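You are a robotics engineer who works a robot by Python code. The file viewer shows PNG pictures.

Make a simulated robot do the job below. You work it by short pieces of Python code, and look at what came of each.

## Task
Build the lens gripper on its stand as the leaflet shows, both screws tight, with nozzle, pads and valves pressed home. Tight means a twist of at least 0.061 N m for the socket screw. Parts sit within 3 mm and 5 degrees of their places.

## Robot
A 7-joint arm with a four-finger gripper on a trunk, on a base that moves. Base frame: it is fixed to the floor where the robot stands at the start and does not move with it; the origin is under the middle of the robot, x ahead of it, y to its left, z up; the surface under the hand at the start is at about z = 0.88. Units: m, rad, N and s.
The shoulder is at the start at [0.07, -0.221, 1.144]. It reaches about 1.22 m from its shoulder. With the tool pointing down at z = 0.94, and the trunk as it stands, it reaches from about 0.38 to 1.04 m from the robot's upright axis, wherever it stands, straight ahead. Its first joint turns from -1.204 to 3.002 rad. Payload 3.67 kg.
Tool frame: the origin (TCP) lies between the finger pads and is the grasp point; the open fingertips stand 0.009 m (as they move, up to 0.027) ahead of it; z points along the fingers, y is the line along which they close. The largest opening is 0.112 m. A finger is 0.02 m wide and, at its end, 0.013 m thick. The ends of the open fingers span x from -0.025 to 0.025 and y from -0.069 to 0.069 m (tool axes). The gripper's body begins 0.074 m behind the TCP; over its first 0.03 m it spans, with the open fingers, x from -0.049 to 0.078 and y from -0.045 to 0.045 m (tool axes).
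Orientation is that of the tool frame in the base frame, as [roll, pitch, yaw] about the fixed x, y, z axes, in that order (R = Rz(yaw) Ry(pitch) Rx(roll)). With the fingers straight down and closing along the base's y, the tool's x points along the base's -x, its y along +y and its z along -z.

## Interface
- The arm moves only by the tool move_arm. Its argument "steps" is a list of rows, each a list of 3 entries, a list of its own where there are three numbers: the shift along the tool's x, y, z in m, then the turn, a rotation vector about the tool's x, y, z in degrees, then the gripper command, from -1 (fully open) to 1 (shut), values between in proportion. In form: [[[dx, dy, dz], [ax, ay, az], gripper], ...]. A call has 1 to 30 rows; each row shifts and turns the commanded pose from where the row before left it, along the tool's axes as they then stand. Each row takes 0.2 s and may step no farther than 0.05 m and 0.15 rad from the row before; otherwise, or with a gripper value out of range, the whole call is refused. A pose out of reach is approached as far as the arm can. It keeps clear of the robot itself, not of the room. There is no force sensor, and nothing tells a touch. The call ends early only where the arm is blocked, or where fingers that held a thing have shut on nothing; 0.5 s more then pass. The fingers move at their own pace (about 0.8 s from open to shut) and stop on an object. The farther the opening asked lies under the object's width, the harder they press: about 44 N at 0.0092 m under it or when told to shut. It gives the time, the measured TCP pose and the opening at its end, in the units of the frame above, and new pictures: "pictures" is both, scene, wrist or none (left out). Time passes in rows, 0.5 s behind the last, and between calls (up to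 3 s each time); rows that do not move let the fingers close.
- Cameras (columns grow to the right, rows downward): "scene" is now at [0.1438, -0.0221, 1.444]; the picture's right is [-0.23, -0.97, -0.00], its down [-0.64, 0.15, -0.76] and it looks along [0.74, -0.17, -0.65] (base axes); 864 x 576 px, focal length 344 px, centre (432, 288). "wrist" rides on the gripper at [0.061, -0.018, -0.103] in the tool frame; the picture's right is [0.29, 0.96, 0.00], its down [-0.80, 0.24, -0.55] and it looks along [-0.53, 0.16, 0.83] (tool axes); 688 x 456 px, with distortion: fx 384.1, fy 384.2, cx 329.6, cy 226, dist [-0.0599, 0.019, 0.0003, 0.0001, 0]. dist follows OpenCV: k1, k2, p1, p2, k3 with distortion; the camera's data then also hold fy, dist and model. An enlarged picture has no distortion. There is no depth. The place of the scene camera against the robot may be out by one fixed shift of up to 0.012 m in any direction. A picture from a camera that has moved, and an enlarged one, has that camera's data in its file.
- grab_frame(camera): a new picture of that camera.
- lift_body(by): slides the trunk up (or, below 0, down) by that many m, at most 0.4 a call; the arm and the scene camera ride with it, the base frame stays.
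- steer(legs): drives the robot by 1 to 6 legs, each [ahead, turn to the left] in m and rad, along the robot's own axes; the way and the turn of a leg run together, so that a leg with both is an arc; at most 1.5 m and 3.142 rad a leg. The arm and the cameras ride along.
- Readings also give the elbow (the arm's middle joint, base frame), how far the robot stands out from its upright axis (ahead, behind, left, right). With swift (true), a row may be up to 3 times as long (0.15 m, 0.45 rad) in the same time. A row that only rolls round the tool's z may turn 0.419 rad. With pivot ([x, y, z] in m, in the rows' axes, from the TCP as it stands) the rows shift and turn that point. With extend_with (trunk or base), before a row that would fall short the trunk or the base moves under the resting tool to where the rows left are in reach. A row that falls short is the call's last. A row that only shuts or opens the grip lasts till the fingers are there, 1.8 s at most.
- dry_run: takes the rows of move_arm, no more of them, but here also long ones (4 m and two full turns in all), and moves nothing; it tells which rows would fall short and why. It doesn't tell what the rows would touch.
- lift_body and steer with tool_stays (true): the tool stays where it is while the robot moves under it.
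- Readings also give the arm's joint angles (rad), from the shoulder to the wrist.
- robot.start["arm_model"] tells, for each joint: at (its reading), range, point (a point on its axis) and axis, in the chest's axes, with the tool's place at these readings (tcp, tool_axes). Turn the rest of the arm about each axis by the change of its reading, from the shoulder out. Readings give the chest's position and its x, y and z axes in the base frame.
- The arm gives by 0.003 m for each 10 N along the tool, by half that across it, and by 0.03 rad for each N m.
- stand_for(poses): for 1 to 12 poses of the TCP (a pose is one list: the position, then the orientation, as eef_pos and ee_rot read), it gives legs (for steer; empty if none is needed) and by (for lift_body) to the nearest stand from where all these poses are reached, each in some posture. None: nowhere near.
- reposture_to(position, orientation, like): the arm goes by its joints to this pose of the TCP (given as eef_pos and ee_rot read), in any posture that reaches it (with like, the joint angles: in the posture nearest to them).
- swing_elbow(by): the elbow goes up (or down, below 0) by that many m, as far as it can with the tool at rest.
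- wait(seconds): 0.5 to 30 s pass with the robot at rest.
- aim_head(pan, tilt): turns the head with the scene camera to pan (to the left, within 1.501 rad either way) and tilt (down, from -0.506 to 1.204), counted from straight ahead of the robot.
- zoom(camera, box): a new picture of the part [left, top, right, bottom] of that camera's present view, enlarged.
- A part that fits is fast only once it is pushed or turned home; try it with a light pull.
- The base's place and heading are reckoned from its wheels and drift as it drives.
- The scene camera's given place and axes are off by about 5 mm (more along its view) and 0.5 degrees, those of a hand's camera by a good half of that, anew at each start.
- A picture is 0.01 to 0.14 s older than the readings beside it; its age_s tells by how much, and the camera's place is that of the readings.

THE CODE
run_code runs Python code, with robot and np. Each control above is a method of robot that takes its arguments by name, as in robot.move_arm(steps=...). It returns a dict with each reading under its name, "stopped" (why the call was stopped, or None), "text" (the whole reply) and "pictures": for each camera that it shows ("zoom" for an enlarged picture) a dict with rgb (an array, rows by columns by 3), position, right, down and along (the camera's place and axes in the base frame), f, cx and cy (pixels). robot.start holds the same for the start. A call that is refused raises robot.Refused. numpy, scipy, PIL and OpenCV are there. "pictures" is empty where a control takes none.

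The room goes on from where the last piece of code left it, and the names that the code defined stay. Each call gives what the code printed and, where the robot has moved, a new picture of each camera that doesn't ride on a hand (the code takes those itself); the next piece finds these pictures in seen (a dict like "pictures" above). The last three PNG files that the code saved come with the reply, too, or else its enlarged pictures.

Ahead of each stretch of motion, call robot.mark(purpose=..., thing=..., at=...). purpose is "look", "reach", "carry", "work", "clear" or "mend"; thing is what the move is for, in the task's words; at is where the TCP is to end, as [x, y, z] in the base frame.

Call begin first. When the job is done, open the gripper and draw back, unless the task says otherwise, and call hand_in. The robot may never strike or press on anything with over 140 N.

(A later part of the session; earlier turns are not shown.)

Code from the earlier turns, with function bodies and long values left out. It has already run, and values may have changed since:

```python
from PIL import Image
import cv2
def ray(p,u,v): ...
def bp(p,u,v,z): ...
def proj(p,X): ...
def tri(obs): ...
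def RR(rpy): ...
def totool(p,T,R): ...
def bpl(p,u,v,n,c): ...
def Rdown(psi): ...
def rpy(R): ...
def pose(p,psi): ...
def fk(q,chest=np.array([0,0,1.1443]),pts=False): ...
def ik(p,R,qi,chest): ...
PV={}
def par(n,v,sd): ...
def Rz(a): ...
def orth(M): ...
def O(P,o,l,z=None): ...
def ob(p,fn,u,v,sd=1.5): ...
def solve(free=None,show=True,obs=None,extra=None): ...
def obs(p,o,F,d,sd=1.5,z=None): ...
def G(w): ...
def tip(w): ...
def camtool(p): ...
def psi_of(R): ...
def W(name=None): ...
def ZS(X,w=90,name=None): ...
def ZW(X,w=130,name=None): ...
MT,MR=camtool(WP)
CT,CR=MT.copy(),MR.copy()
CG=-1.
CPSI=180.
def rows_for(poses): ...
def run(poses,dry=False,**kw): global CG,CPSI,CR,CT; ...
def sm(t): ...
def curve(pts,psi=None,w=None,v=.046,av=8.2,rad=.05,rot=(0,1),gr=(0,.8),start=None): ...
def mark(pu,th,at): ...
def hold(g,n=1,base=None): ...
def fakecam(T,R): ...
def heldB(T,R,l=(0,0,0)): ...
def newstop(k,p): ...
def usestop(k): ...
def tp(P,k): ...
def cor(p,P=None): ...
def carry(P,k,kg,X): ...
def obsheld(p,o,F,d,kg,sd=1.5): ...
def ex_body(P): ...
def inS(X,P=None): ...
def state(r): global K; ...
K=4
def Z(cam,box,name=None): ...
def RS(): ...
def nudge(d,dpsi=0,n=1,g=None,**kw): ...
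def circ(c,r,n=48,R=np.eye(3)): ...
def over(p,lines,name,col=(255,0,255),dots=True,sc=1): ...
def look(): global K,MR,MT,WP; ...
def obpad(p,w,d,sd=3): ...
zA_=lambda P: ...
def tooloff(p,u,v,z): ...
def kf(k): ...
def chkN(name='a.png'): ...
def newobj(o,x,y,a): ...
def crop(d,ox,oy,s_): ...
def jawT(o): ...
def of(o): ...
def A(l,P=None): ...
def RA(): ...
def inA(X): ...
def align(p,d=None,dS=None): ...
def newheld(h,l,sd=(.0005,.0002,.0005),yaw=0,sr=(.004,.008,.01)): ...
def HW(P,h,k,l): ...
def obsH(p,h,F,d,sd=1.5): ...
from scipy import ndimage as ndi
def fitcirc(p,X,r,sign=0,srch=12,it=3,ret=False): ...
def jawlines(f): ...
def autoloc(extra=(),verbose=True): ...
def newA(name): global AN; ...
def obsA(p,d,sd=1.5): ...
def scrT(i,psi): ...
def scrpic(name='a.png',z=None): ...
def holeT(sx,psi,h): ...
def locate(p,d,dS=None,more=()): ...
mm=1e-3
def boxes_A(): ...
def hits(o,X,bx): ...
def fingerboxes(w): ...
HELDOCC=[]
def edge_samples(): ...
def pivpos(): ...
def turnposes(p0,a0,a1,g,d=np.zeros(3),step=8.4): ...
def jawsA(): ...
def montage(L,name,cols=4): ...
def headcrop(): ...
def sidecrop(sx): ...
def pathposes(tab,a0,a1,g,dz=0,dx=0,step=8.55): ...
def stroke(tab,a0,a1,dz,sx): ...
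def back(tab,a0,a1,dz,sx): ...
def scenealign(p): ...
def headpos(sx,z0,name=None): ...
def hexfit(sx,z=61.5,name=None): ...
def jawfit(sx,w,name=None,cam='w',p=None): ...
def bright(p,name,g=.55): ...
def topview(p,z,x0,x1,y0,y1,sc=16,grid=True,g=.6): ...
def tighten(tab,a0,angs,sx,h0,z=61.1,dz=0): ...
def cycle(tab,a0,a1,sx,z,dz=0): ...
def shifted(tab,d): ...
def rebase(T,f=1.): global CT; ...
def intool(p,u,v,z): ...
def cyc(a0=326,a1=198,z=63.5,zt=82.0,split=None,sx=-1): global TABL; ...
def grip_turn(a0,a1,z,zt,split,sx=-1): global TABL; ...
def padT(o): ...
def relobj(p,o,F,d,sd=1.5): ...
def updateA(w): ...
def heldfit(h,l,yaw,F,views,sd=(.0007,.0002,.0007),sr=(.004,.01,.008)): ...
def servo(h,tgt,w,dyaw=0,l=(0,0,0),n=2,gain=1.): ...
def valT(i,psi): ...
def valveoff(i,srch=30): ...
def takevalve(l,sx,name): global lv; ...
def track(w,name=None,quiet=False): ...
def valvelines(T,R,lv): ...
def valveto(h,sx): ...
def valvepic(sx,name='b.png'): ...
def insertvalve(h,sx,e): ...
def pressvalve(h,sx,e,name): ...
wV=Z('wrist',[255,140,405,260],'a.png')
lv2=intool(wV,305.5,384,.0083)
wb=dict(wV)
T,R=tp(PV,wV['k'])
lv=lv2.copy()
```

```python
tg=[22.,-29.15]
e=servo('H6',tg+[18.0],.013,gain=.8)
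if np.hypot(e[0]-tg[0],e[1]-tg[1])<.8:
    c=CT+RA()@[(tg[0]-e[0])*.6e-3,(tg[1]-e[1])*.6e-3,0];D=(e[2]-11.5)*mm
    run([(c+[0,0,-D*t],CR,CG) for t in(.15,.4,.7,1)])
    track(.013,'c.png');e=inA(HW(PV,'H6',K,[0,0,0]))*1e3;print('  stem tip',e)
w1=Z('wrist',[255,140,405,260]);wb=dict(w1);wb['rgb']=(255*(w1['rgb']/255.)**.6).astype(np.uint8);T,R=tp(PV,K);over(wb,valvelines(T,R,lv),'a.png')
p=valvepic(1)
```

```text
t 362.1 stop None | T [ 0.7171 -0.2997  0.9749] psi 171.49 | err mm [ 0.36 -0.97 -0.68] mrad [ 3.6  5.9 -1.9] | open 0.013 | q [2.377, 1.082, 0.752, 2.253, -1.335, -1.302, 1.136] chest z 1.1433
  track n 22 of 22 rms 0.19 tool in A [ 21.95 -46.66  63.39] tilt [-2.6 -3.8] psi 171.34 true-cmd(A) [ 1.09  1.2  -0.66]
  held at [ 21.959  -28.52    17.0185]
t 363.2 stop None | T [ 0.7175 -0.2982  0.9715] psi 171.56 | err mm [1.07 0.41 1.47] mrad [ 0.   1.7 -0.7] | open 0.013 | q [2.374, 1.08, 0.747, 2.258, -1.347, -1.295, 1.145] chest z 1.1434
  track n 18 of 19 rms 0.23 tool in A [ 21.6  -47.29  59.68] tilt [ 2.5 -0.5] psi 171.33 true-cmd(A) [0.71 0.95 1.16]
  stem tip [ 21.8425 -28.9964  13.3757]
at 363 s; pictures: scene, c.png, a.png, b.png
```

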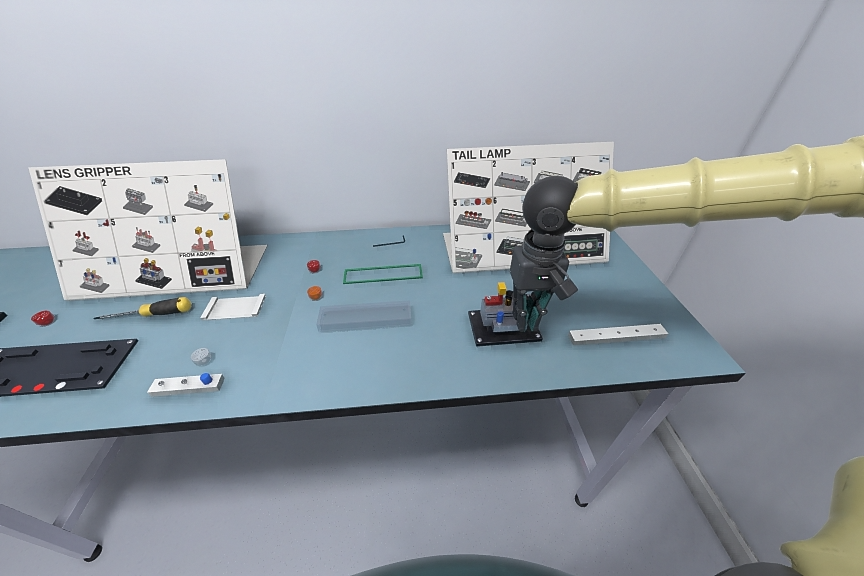

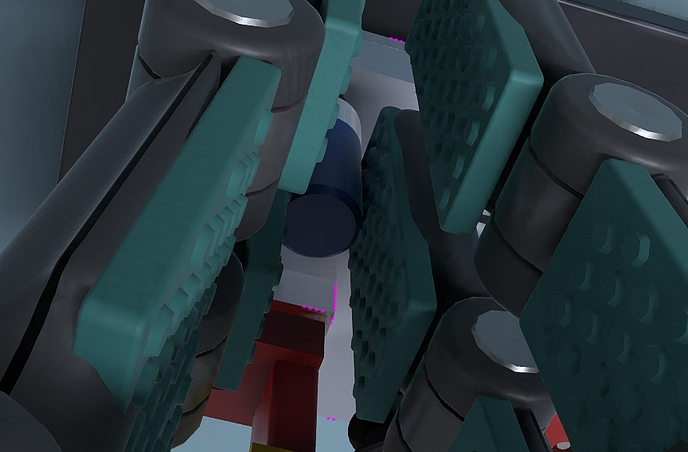

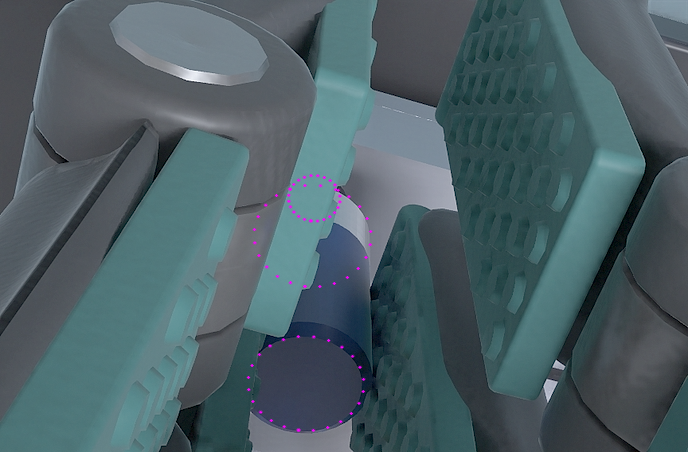

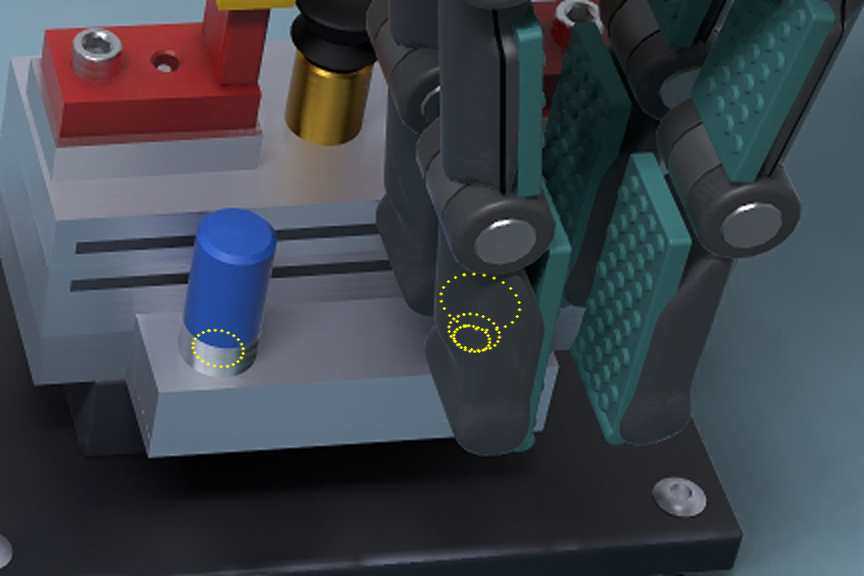

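```python
pressvalve('H6',1,e,'second valve')
```

```text
t 364.3 stop None | T [ 0.7159 -0.2994  0.9622] psi 171.45 | err mm [-0.45 -0.73  5.04] mrad [-3.  -1.8 -2.7] | open 0.013 | q [2.351, 1.082, 0.752, 2.26, -1.37, -1.286, 1.154] chest z 1.1448
  track n 26 of 27 rms 0.16 tool in A [ 21.65 -47.33  51.7 ] tilt [2.8 4.6] psi 171.45 true-cmd(A) [0.76 0.91 6.05]
  pressed [ 21.8711 -28.7969   5.4822]
t 365.2 stop None | T [ 0.7176 -0.2994  0.9664] psi 171.49 | err mm [ 1.18 -0.71  0.44] mrad [-0.4  6.5 -2. ] | open 0.013 | q [2.356, 1.08, 0.752, 2.257, -1.354, -1.292, 1.145] chest z 1.1447
  track n 19 of 24 rms 0.30 tool in A [ 22.01 -48.36  53.36] tilt [ 2.4 -9.4] psi 171.39 true-cmd(A) [ 1.12 -0.12 -1.09]
  pulled [ 22.2323 -30.4799   6.8943]
at 365 s; pictures: scene, a.png, b.png, c.png
```

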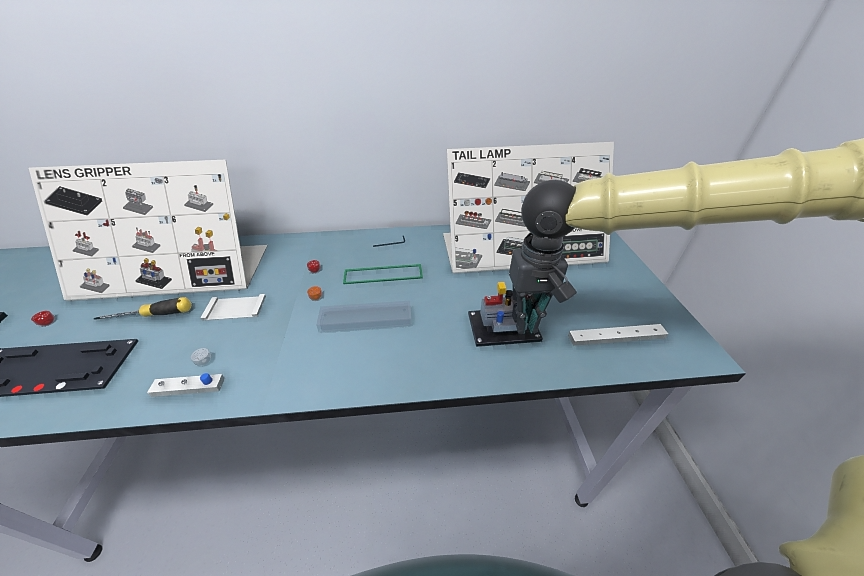

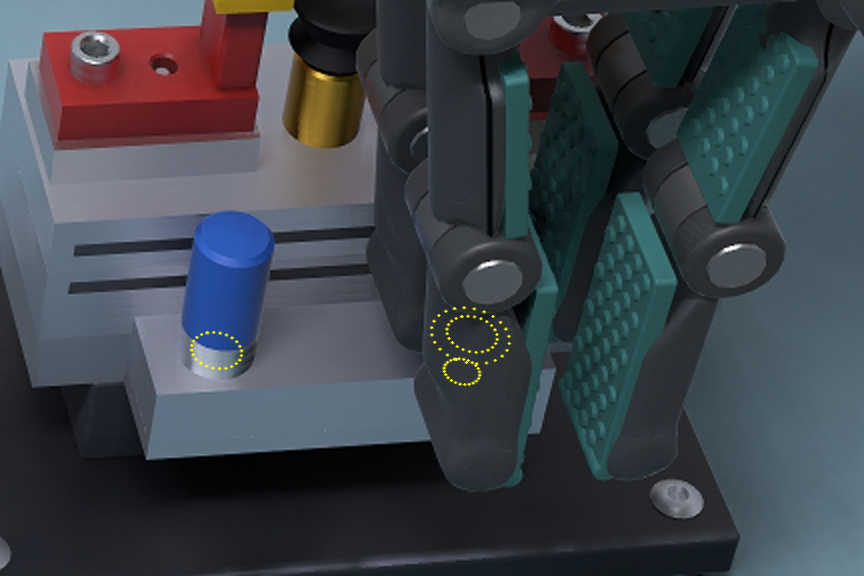

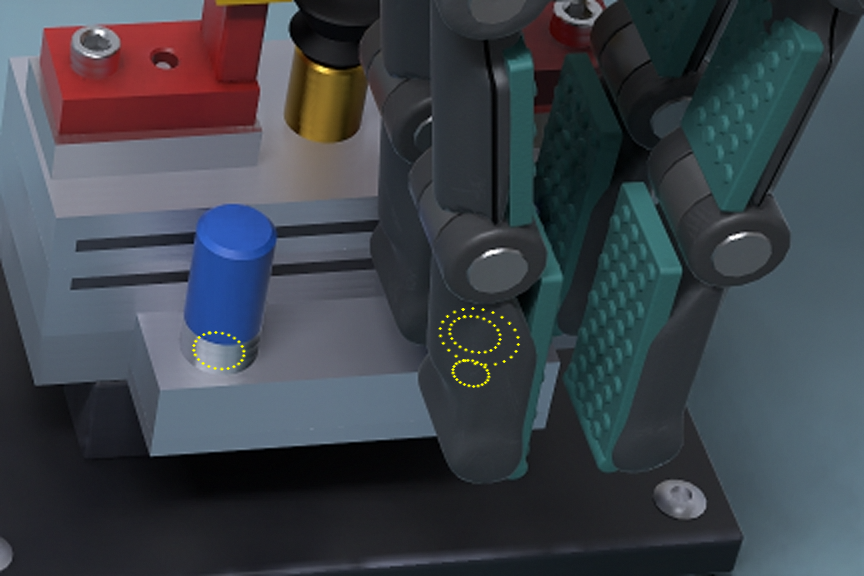

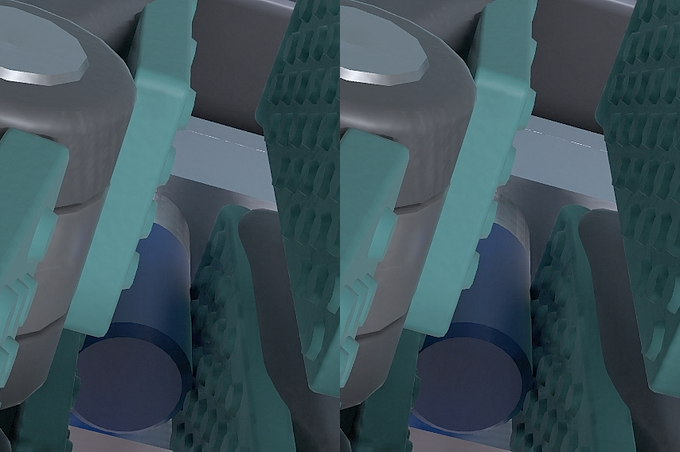

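```python
c=CT.copy();a0=inA(c);print(a0*1e3)
end=A([.07,-.115,.20])
mark('clear','second valve',end)
ps=[(c+[0,0,-.003],CR,1.),(c+[0,0,-.0045],CR,1.),(c+[0,0,-.0045],CR,G(.024)),(A([a0[0],-.0515,.061]),CR,G(.024))]
ps+=curve([A([a0[0],-.062,.11]),end],CPSI,w=.112,gr=(.45,1),rad=.025,v=.04,start=(ps[-1][0],CPSI,G(.024)))
for q in ps: print(np.round(inA(q[0])*1e3,1),round(psi_of(q[1]),1),round(q[2],2))
d=robot.dry_run(steps=rows_for(ps))['text'];print(d)
if 'every row is in reach' in d:
    run(ps);HELDOCC[:]=[]
    p=ZS(A([0,0,.04]),100,'a.png')
    over(p,jawsA()+[circ(A([a*.022,-.029,z]),r) for a in(1,-1) for z,r in((.044,.0055),(.016,.0065))],'b.png')
    W('c.png')
```

```text
[ 20.8887 -48.2368  54.4499]
[ 20.9 -48.2  51.4] 171.6 1.0
[ 20.9 -48.2  49.9] 171.6 1.0
[ 20.9 -48.2  49.9] 171.6 0.57
[ 20.9 -51.5  61. ] 171.6 0.57
[ 20.9 -55.5  79.8] 171.6 0.57
[ 25.3 -65.6 112.7] 171.6 0.57
[ 38.1 -80.5 141.5] 171.6 0.31
[ 52.9 -96.6 168.7] 171.6 -0.3
[  64.1 -108.6  189.1] 171.6 -0.76
[  70. -115.  200.] 171.6 -1.0
every row is in reach
t 367.9 stop None | T [ 0.6435 -0.3386  1.1125] psi 171.66 | err mm [ 0.51 -1.47  1.03] mrad [-0.2  4.2  0.9] | open 0.1121 | q [2.665, 1.258, 0.829, 2.316, -1.141, -1.618, 1.094] chest z 1.1447
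at 368 s; pictures: scene, a.png, b.png, c.png
```

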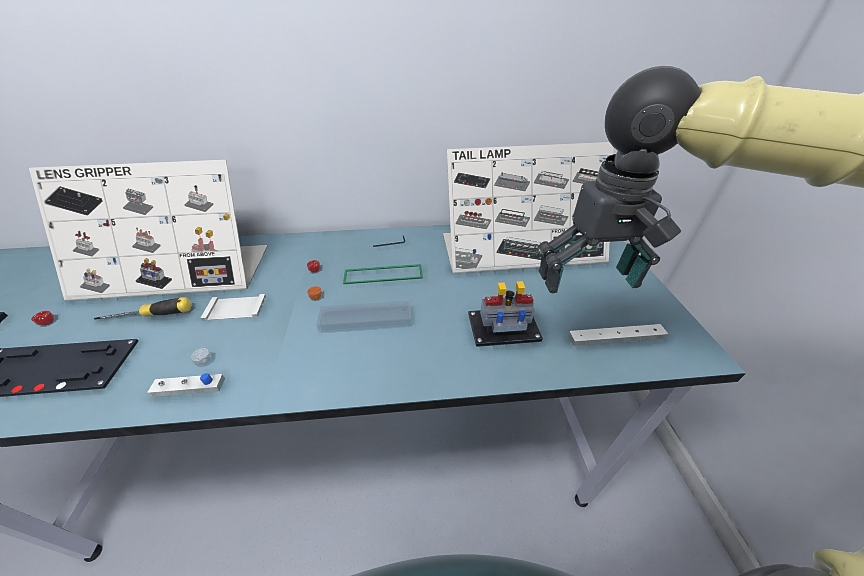

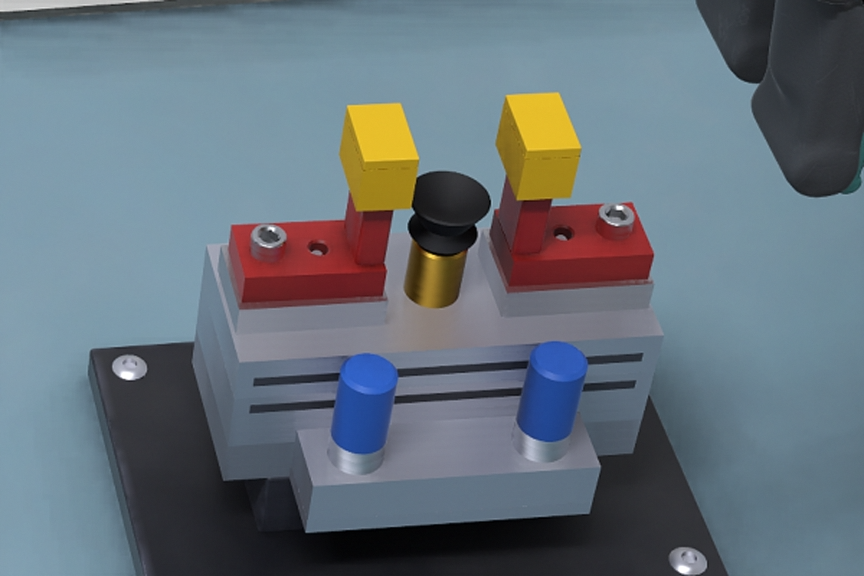

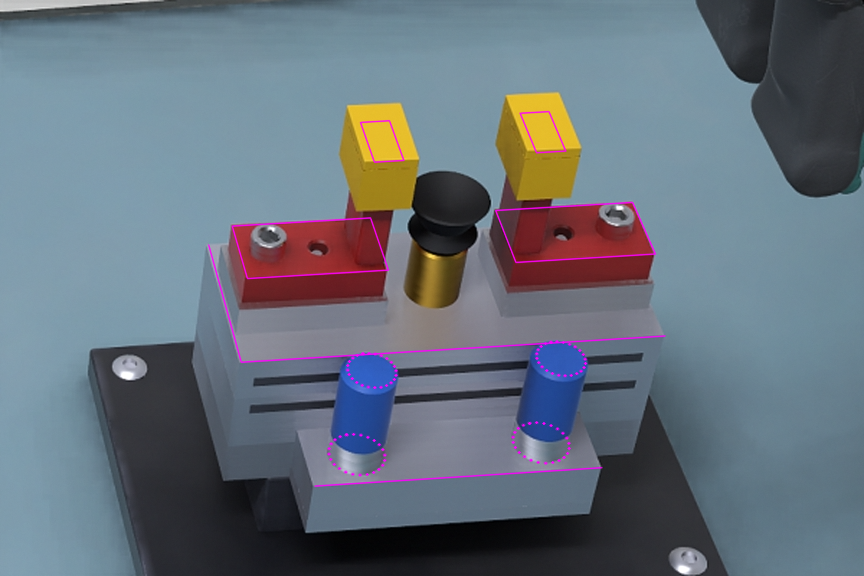

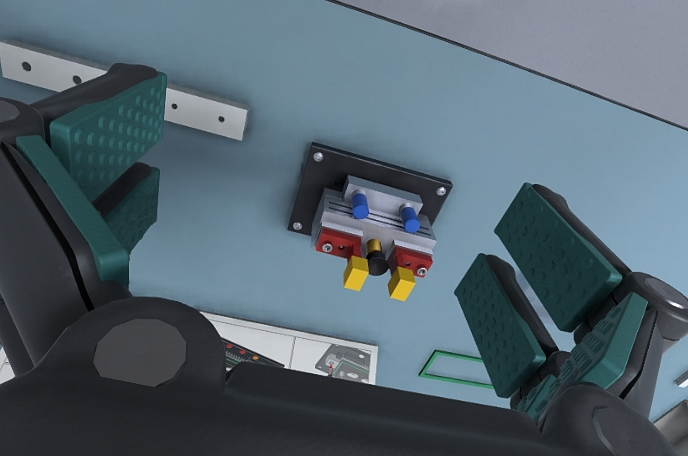

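```python
pl=Z('scene',[110,215,245,305],'a.png')
pw=Z('wrist',[280,172,480,305],'b.png')
pl2=Z('scene',[25,160,245,305],'c.png')
```

```text
at 368 s; pictures: a.png, b.png, c.png
```

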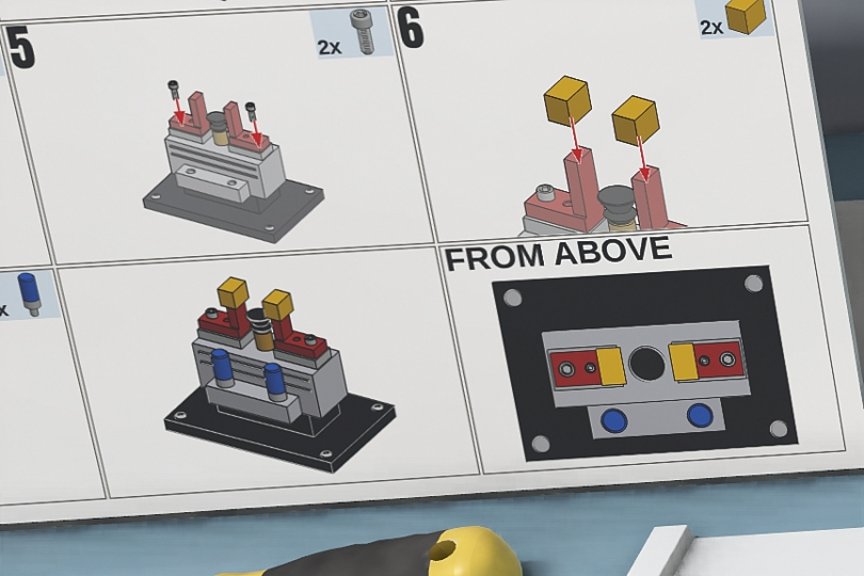

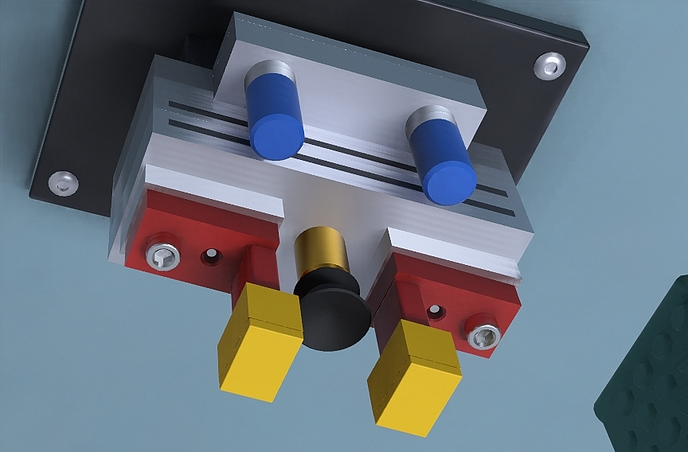

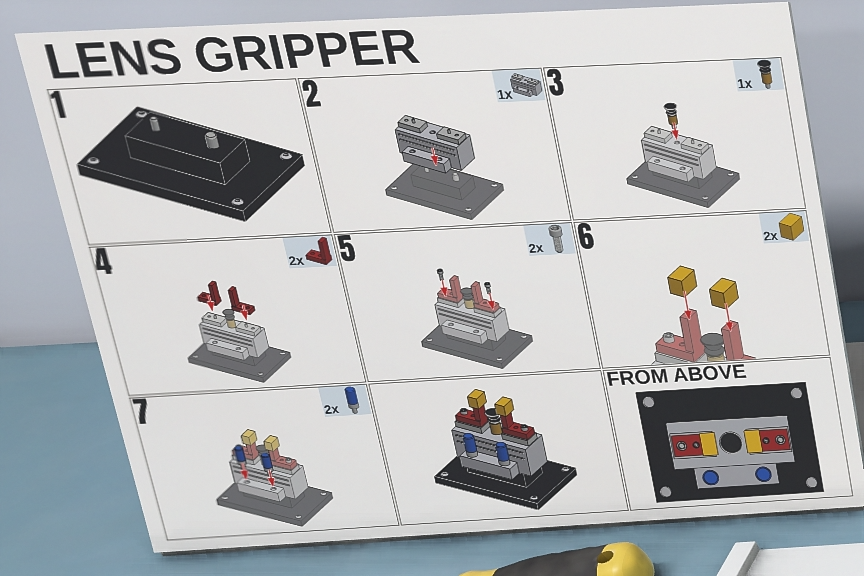

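```python
def hexfit2(sx,cu,cv_,z=61.5):
    p=Z('wrist',[int(cu-56),int(cv_-37),int(cu+56),int(cv_+37)]);q=cor(p);g=ndi.gaussian_filter(np.log(p['rgb'].astype(float)+12),(.7,.7,0))
    X=A([sx*.041,0,z*mm]);c0=proj(q,X)[0];Jm=np.stack([proj(q,X+RA()@e)[0]-c0 for e in([mm,0,0],[0,mm,0])],1)
    def smp(Q): return np.stack([ndi.map_coordinates(g[...,c],[Q[...,1],Q[...,0]],order=1,mode='nearest') for c in range(3)],-1)
    def score(a,sh,af):
        an=np.radians(a)+np.arange(6)*np.pi/3;n=np.stack([np.cos(an),np.sin(an)],1);t=n@[[0,1],[-1,0]]
        P=(n[:,None]*af/2+t[:,None]*np.linspace(-1,1,9)[None,:,None]).reshape(-1,2)@Jm.T;N=np.repeat(n,9,0)@Jm.T;N/=np.linalg.norm(N,axis=1)[:,None]
        Q=c0+sh[:,None]+P;return np.sqrt(np.linalg.norm(smp(Q+N)-smp(Q-N),axis=-1)).sum(1)
    sh=np.stack(np.meshgrid(*[np.arange(-18,18.1,1.)]*2),-1).reshape(-1,2)
    r=[(s_.max(),a,af,sh[s_.argmax()]) for a in np.arange(0,60,3) for af in(4.1,4.25,4.4) for s_ in[score(a,sh,af)]];b=max(r,key=lambda x:x[0])
    sh=b[3]+np.stack(np.meshgrid(*[np.arange(-1.,1.1,.25)]*2),-1).reshape(-1,2)
    r=[(s_.max(),a,af,sh[s_.argmax()]) for a in b[1]+np.arange(-4,4.1,.5) for af in b[2]+np.array([-.08,0,.08]) for s_ in[score(a,sh,af)]];b=max(r,key=lambda x:x[0])
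    print(sx,'hex angle %.1f af %.2f score %.1f'%(b[1]%60,b[2],b[0]),b[3])
    c=(c0+b[3]).astype(int);return cv2.resize(p['rgb'][c[1]-60:c[1]+60,c[0]-60:c[0]+60],None,fx=3.5,fy=3.5,interpolation=cv2.INTER_CUBIC)
ims=[hexfit2(1,327,247),hexfit2(-1,421,271)]
Image.fromarray(np.hstack(ims)).save('a.png')
p=ZS(A([0,0,.06]),72,'b.png')
```

```text
1 hex angle 17.5 af 4.02 score 40.9 [ 5.   -9.75]
-1 hex angle 27.0 af 4.25 score 30.5 [  3.   -13.75]
at 368 s; pictures: a.png, b.png
```

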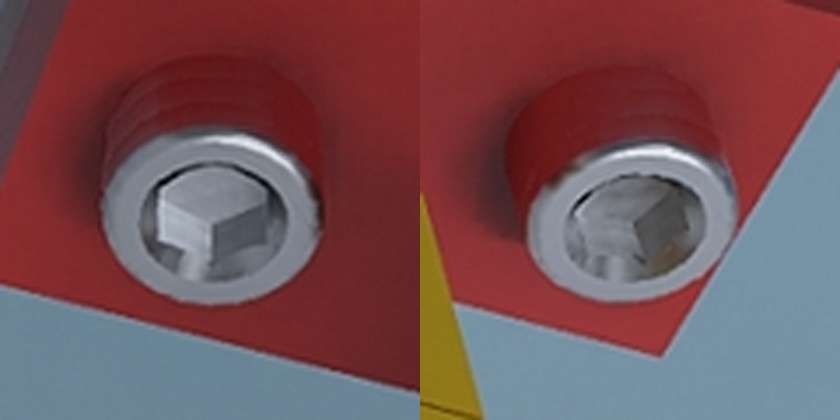

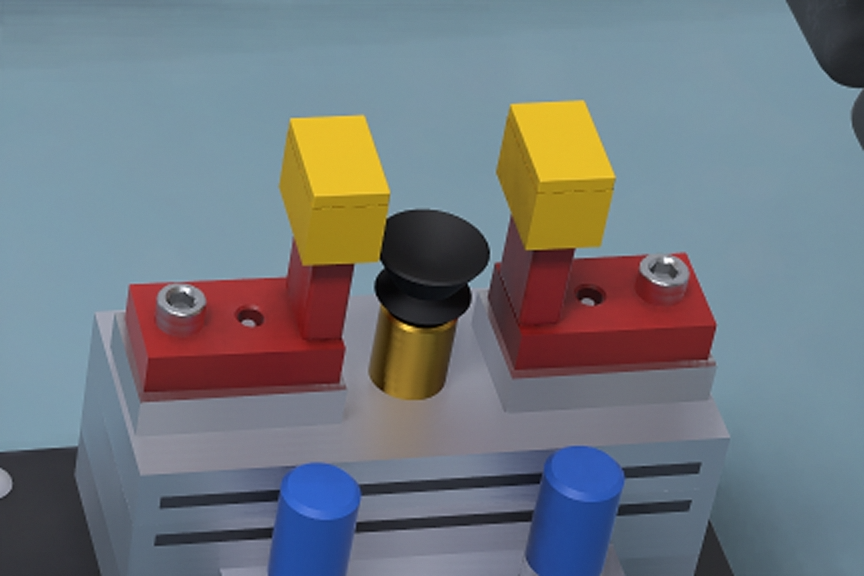

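```python
def rect(sx,cu,cv_,shift,z=61.5,ang=None):
    ps_=[Z('wrist',[int(cu-56),int(cv_-37),int(cu+56),int(cv_+37)]) for _ in range(3)];p=ps_[0];q=cor(p);im=np.mean([x['rgb'] for x in ps_],0).astype(np.float32)
    X=A([sx*.041,0,z*mm]);c0=proj(q,X)[0];Jm=np.stack([proj(q,X+RA()@e)[0]-c0 for e in([mm,0,0],[0,mm,0])],1)
    s=40;yy,xx=np.mgrid[0:420,0:420];L=np.stack([(xx-210)/s,(210-yy)/s],-1);Q=(c0+shift+L@Jm.T).astype(np.float32)
    o=cv2.remap(im,Q[...,0],Q[...,1],cv2.INTER_CUBIC);o=np.clip((o-40)*1.7,0,255).astype(np.uint8);o2=o.copy()
    for k in range(6):
        a=np.radians(ang+30+60*k);u=np.array([np.cos(a),-np.sin(a)])
        cv2.line(o2,tuple(int(v) for v in 210+u*2.7*s),tuple(int(v) for v in 210+u*4.5*s),(255,0,255),1,cv2.LINE_AA)
    return o2
Image.fromarray(np.hstack([rect(1,327,247,np.array([5.5,-7.]),ang=15),rect(-1,421,271,np.array([4.3,-9.3]),ang=37)])).save('a.png')
```

```text
at 368 s; pictures: a.png
```

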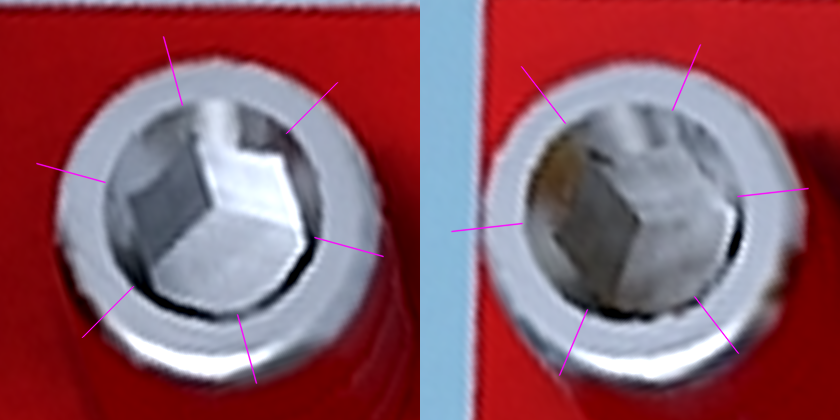

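Request:
hand_in()

```text
Handed in.
```

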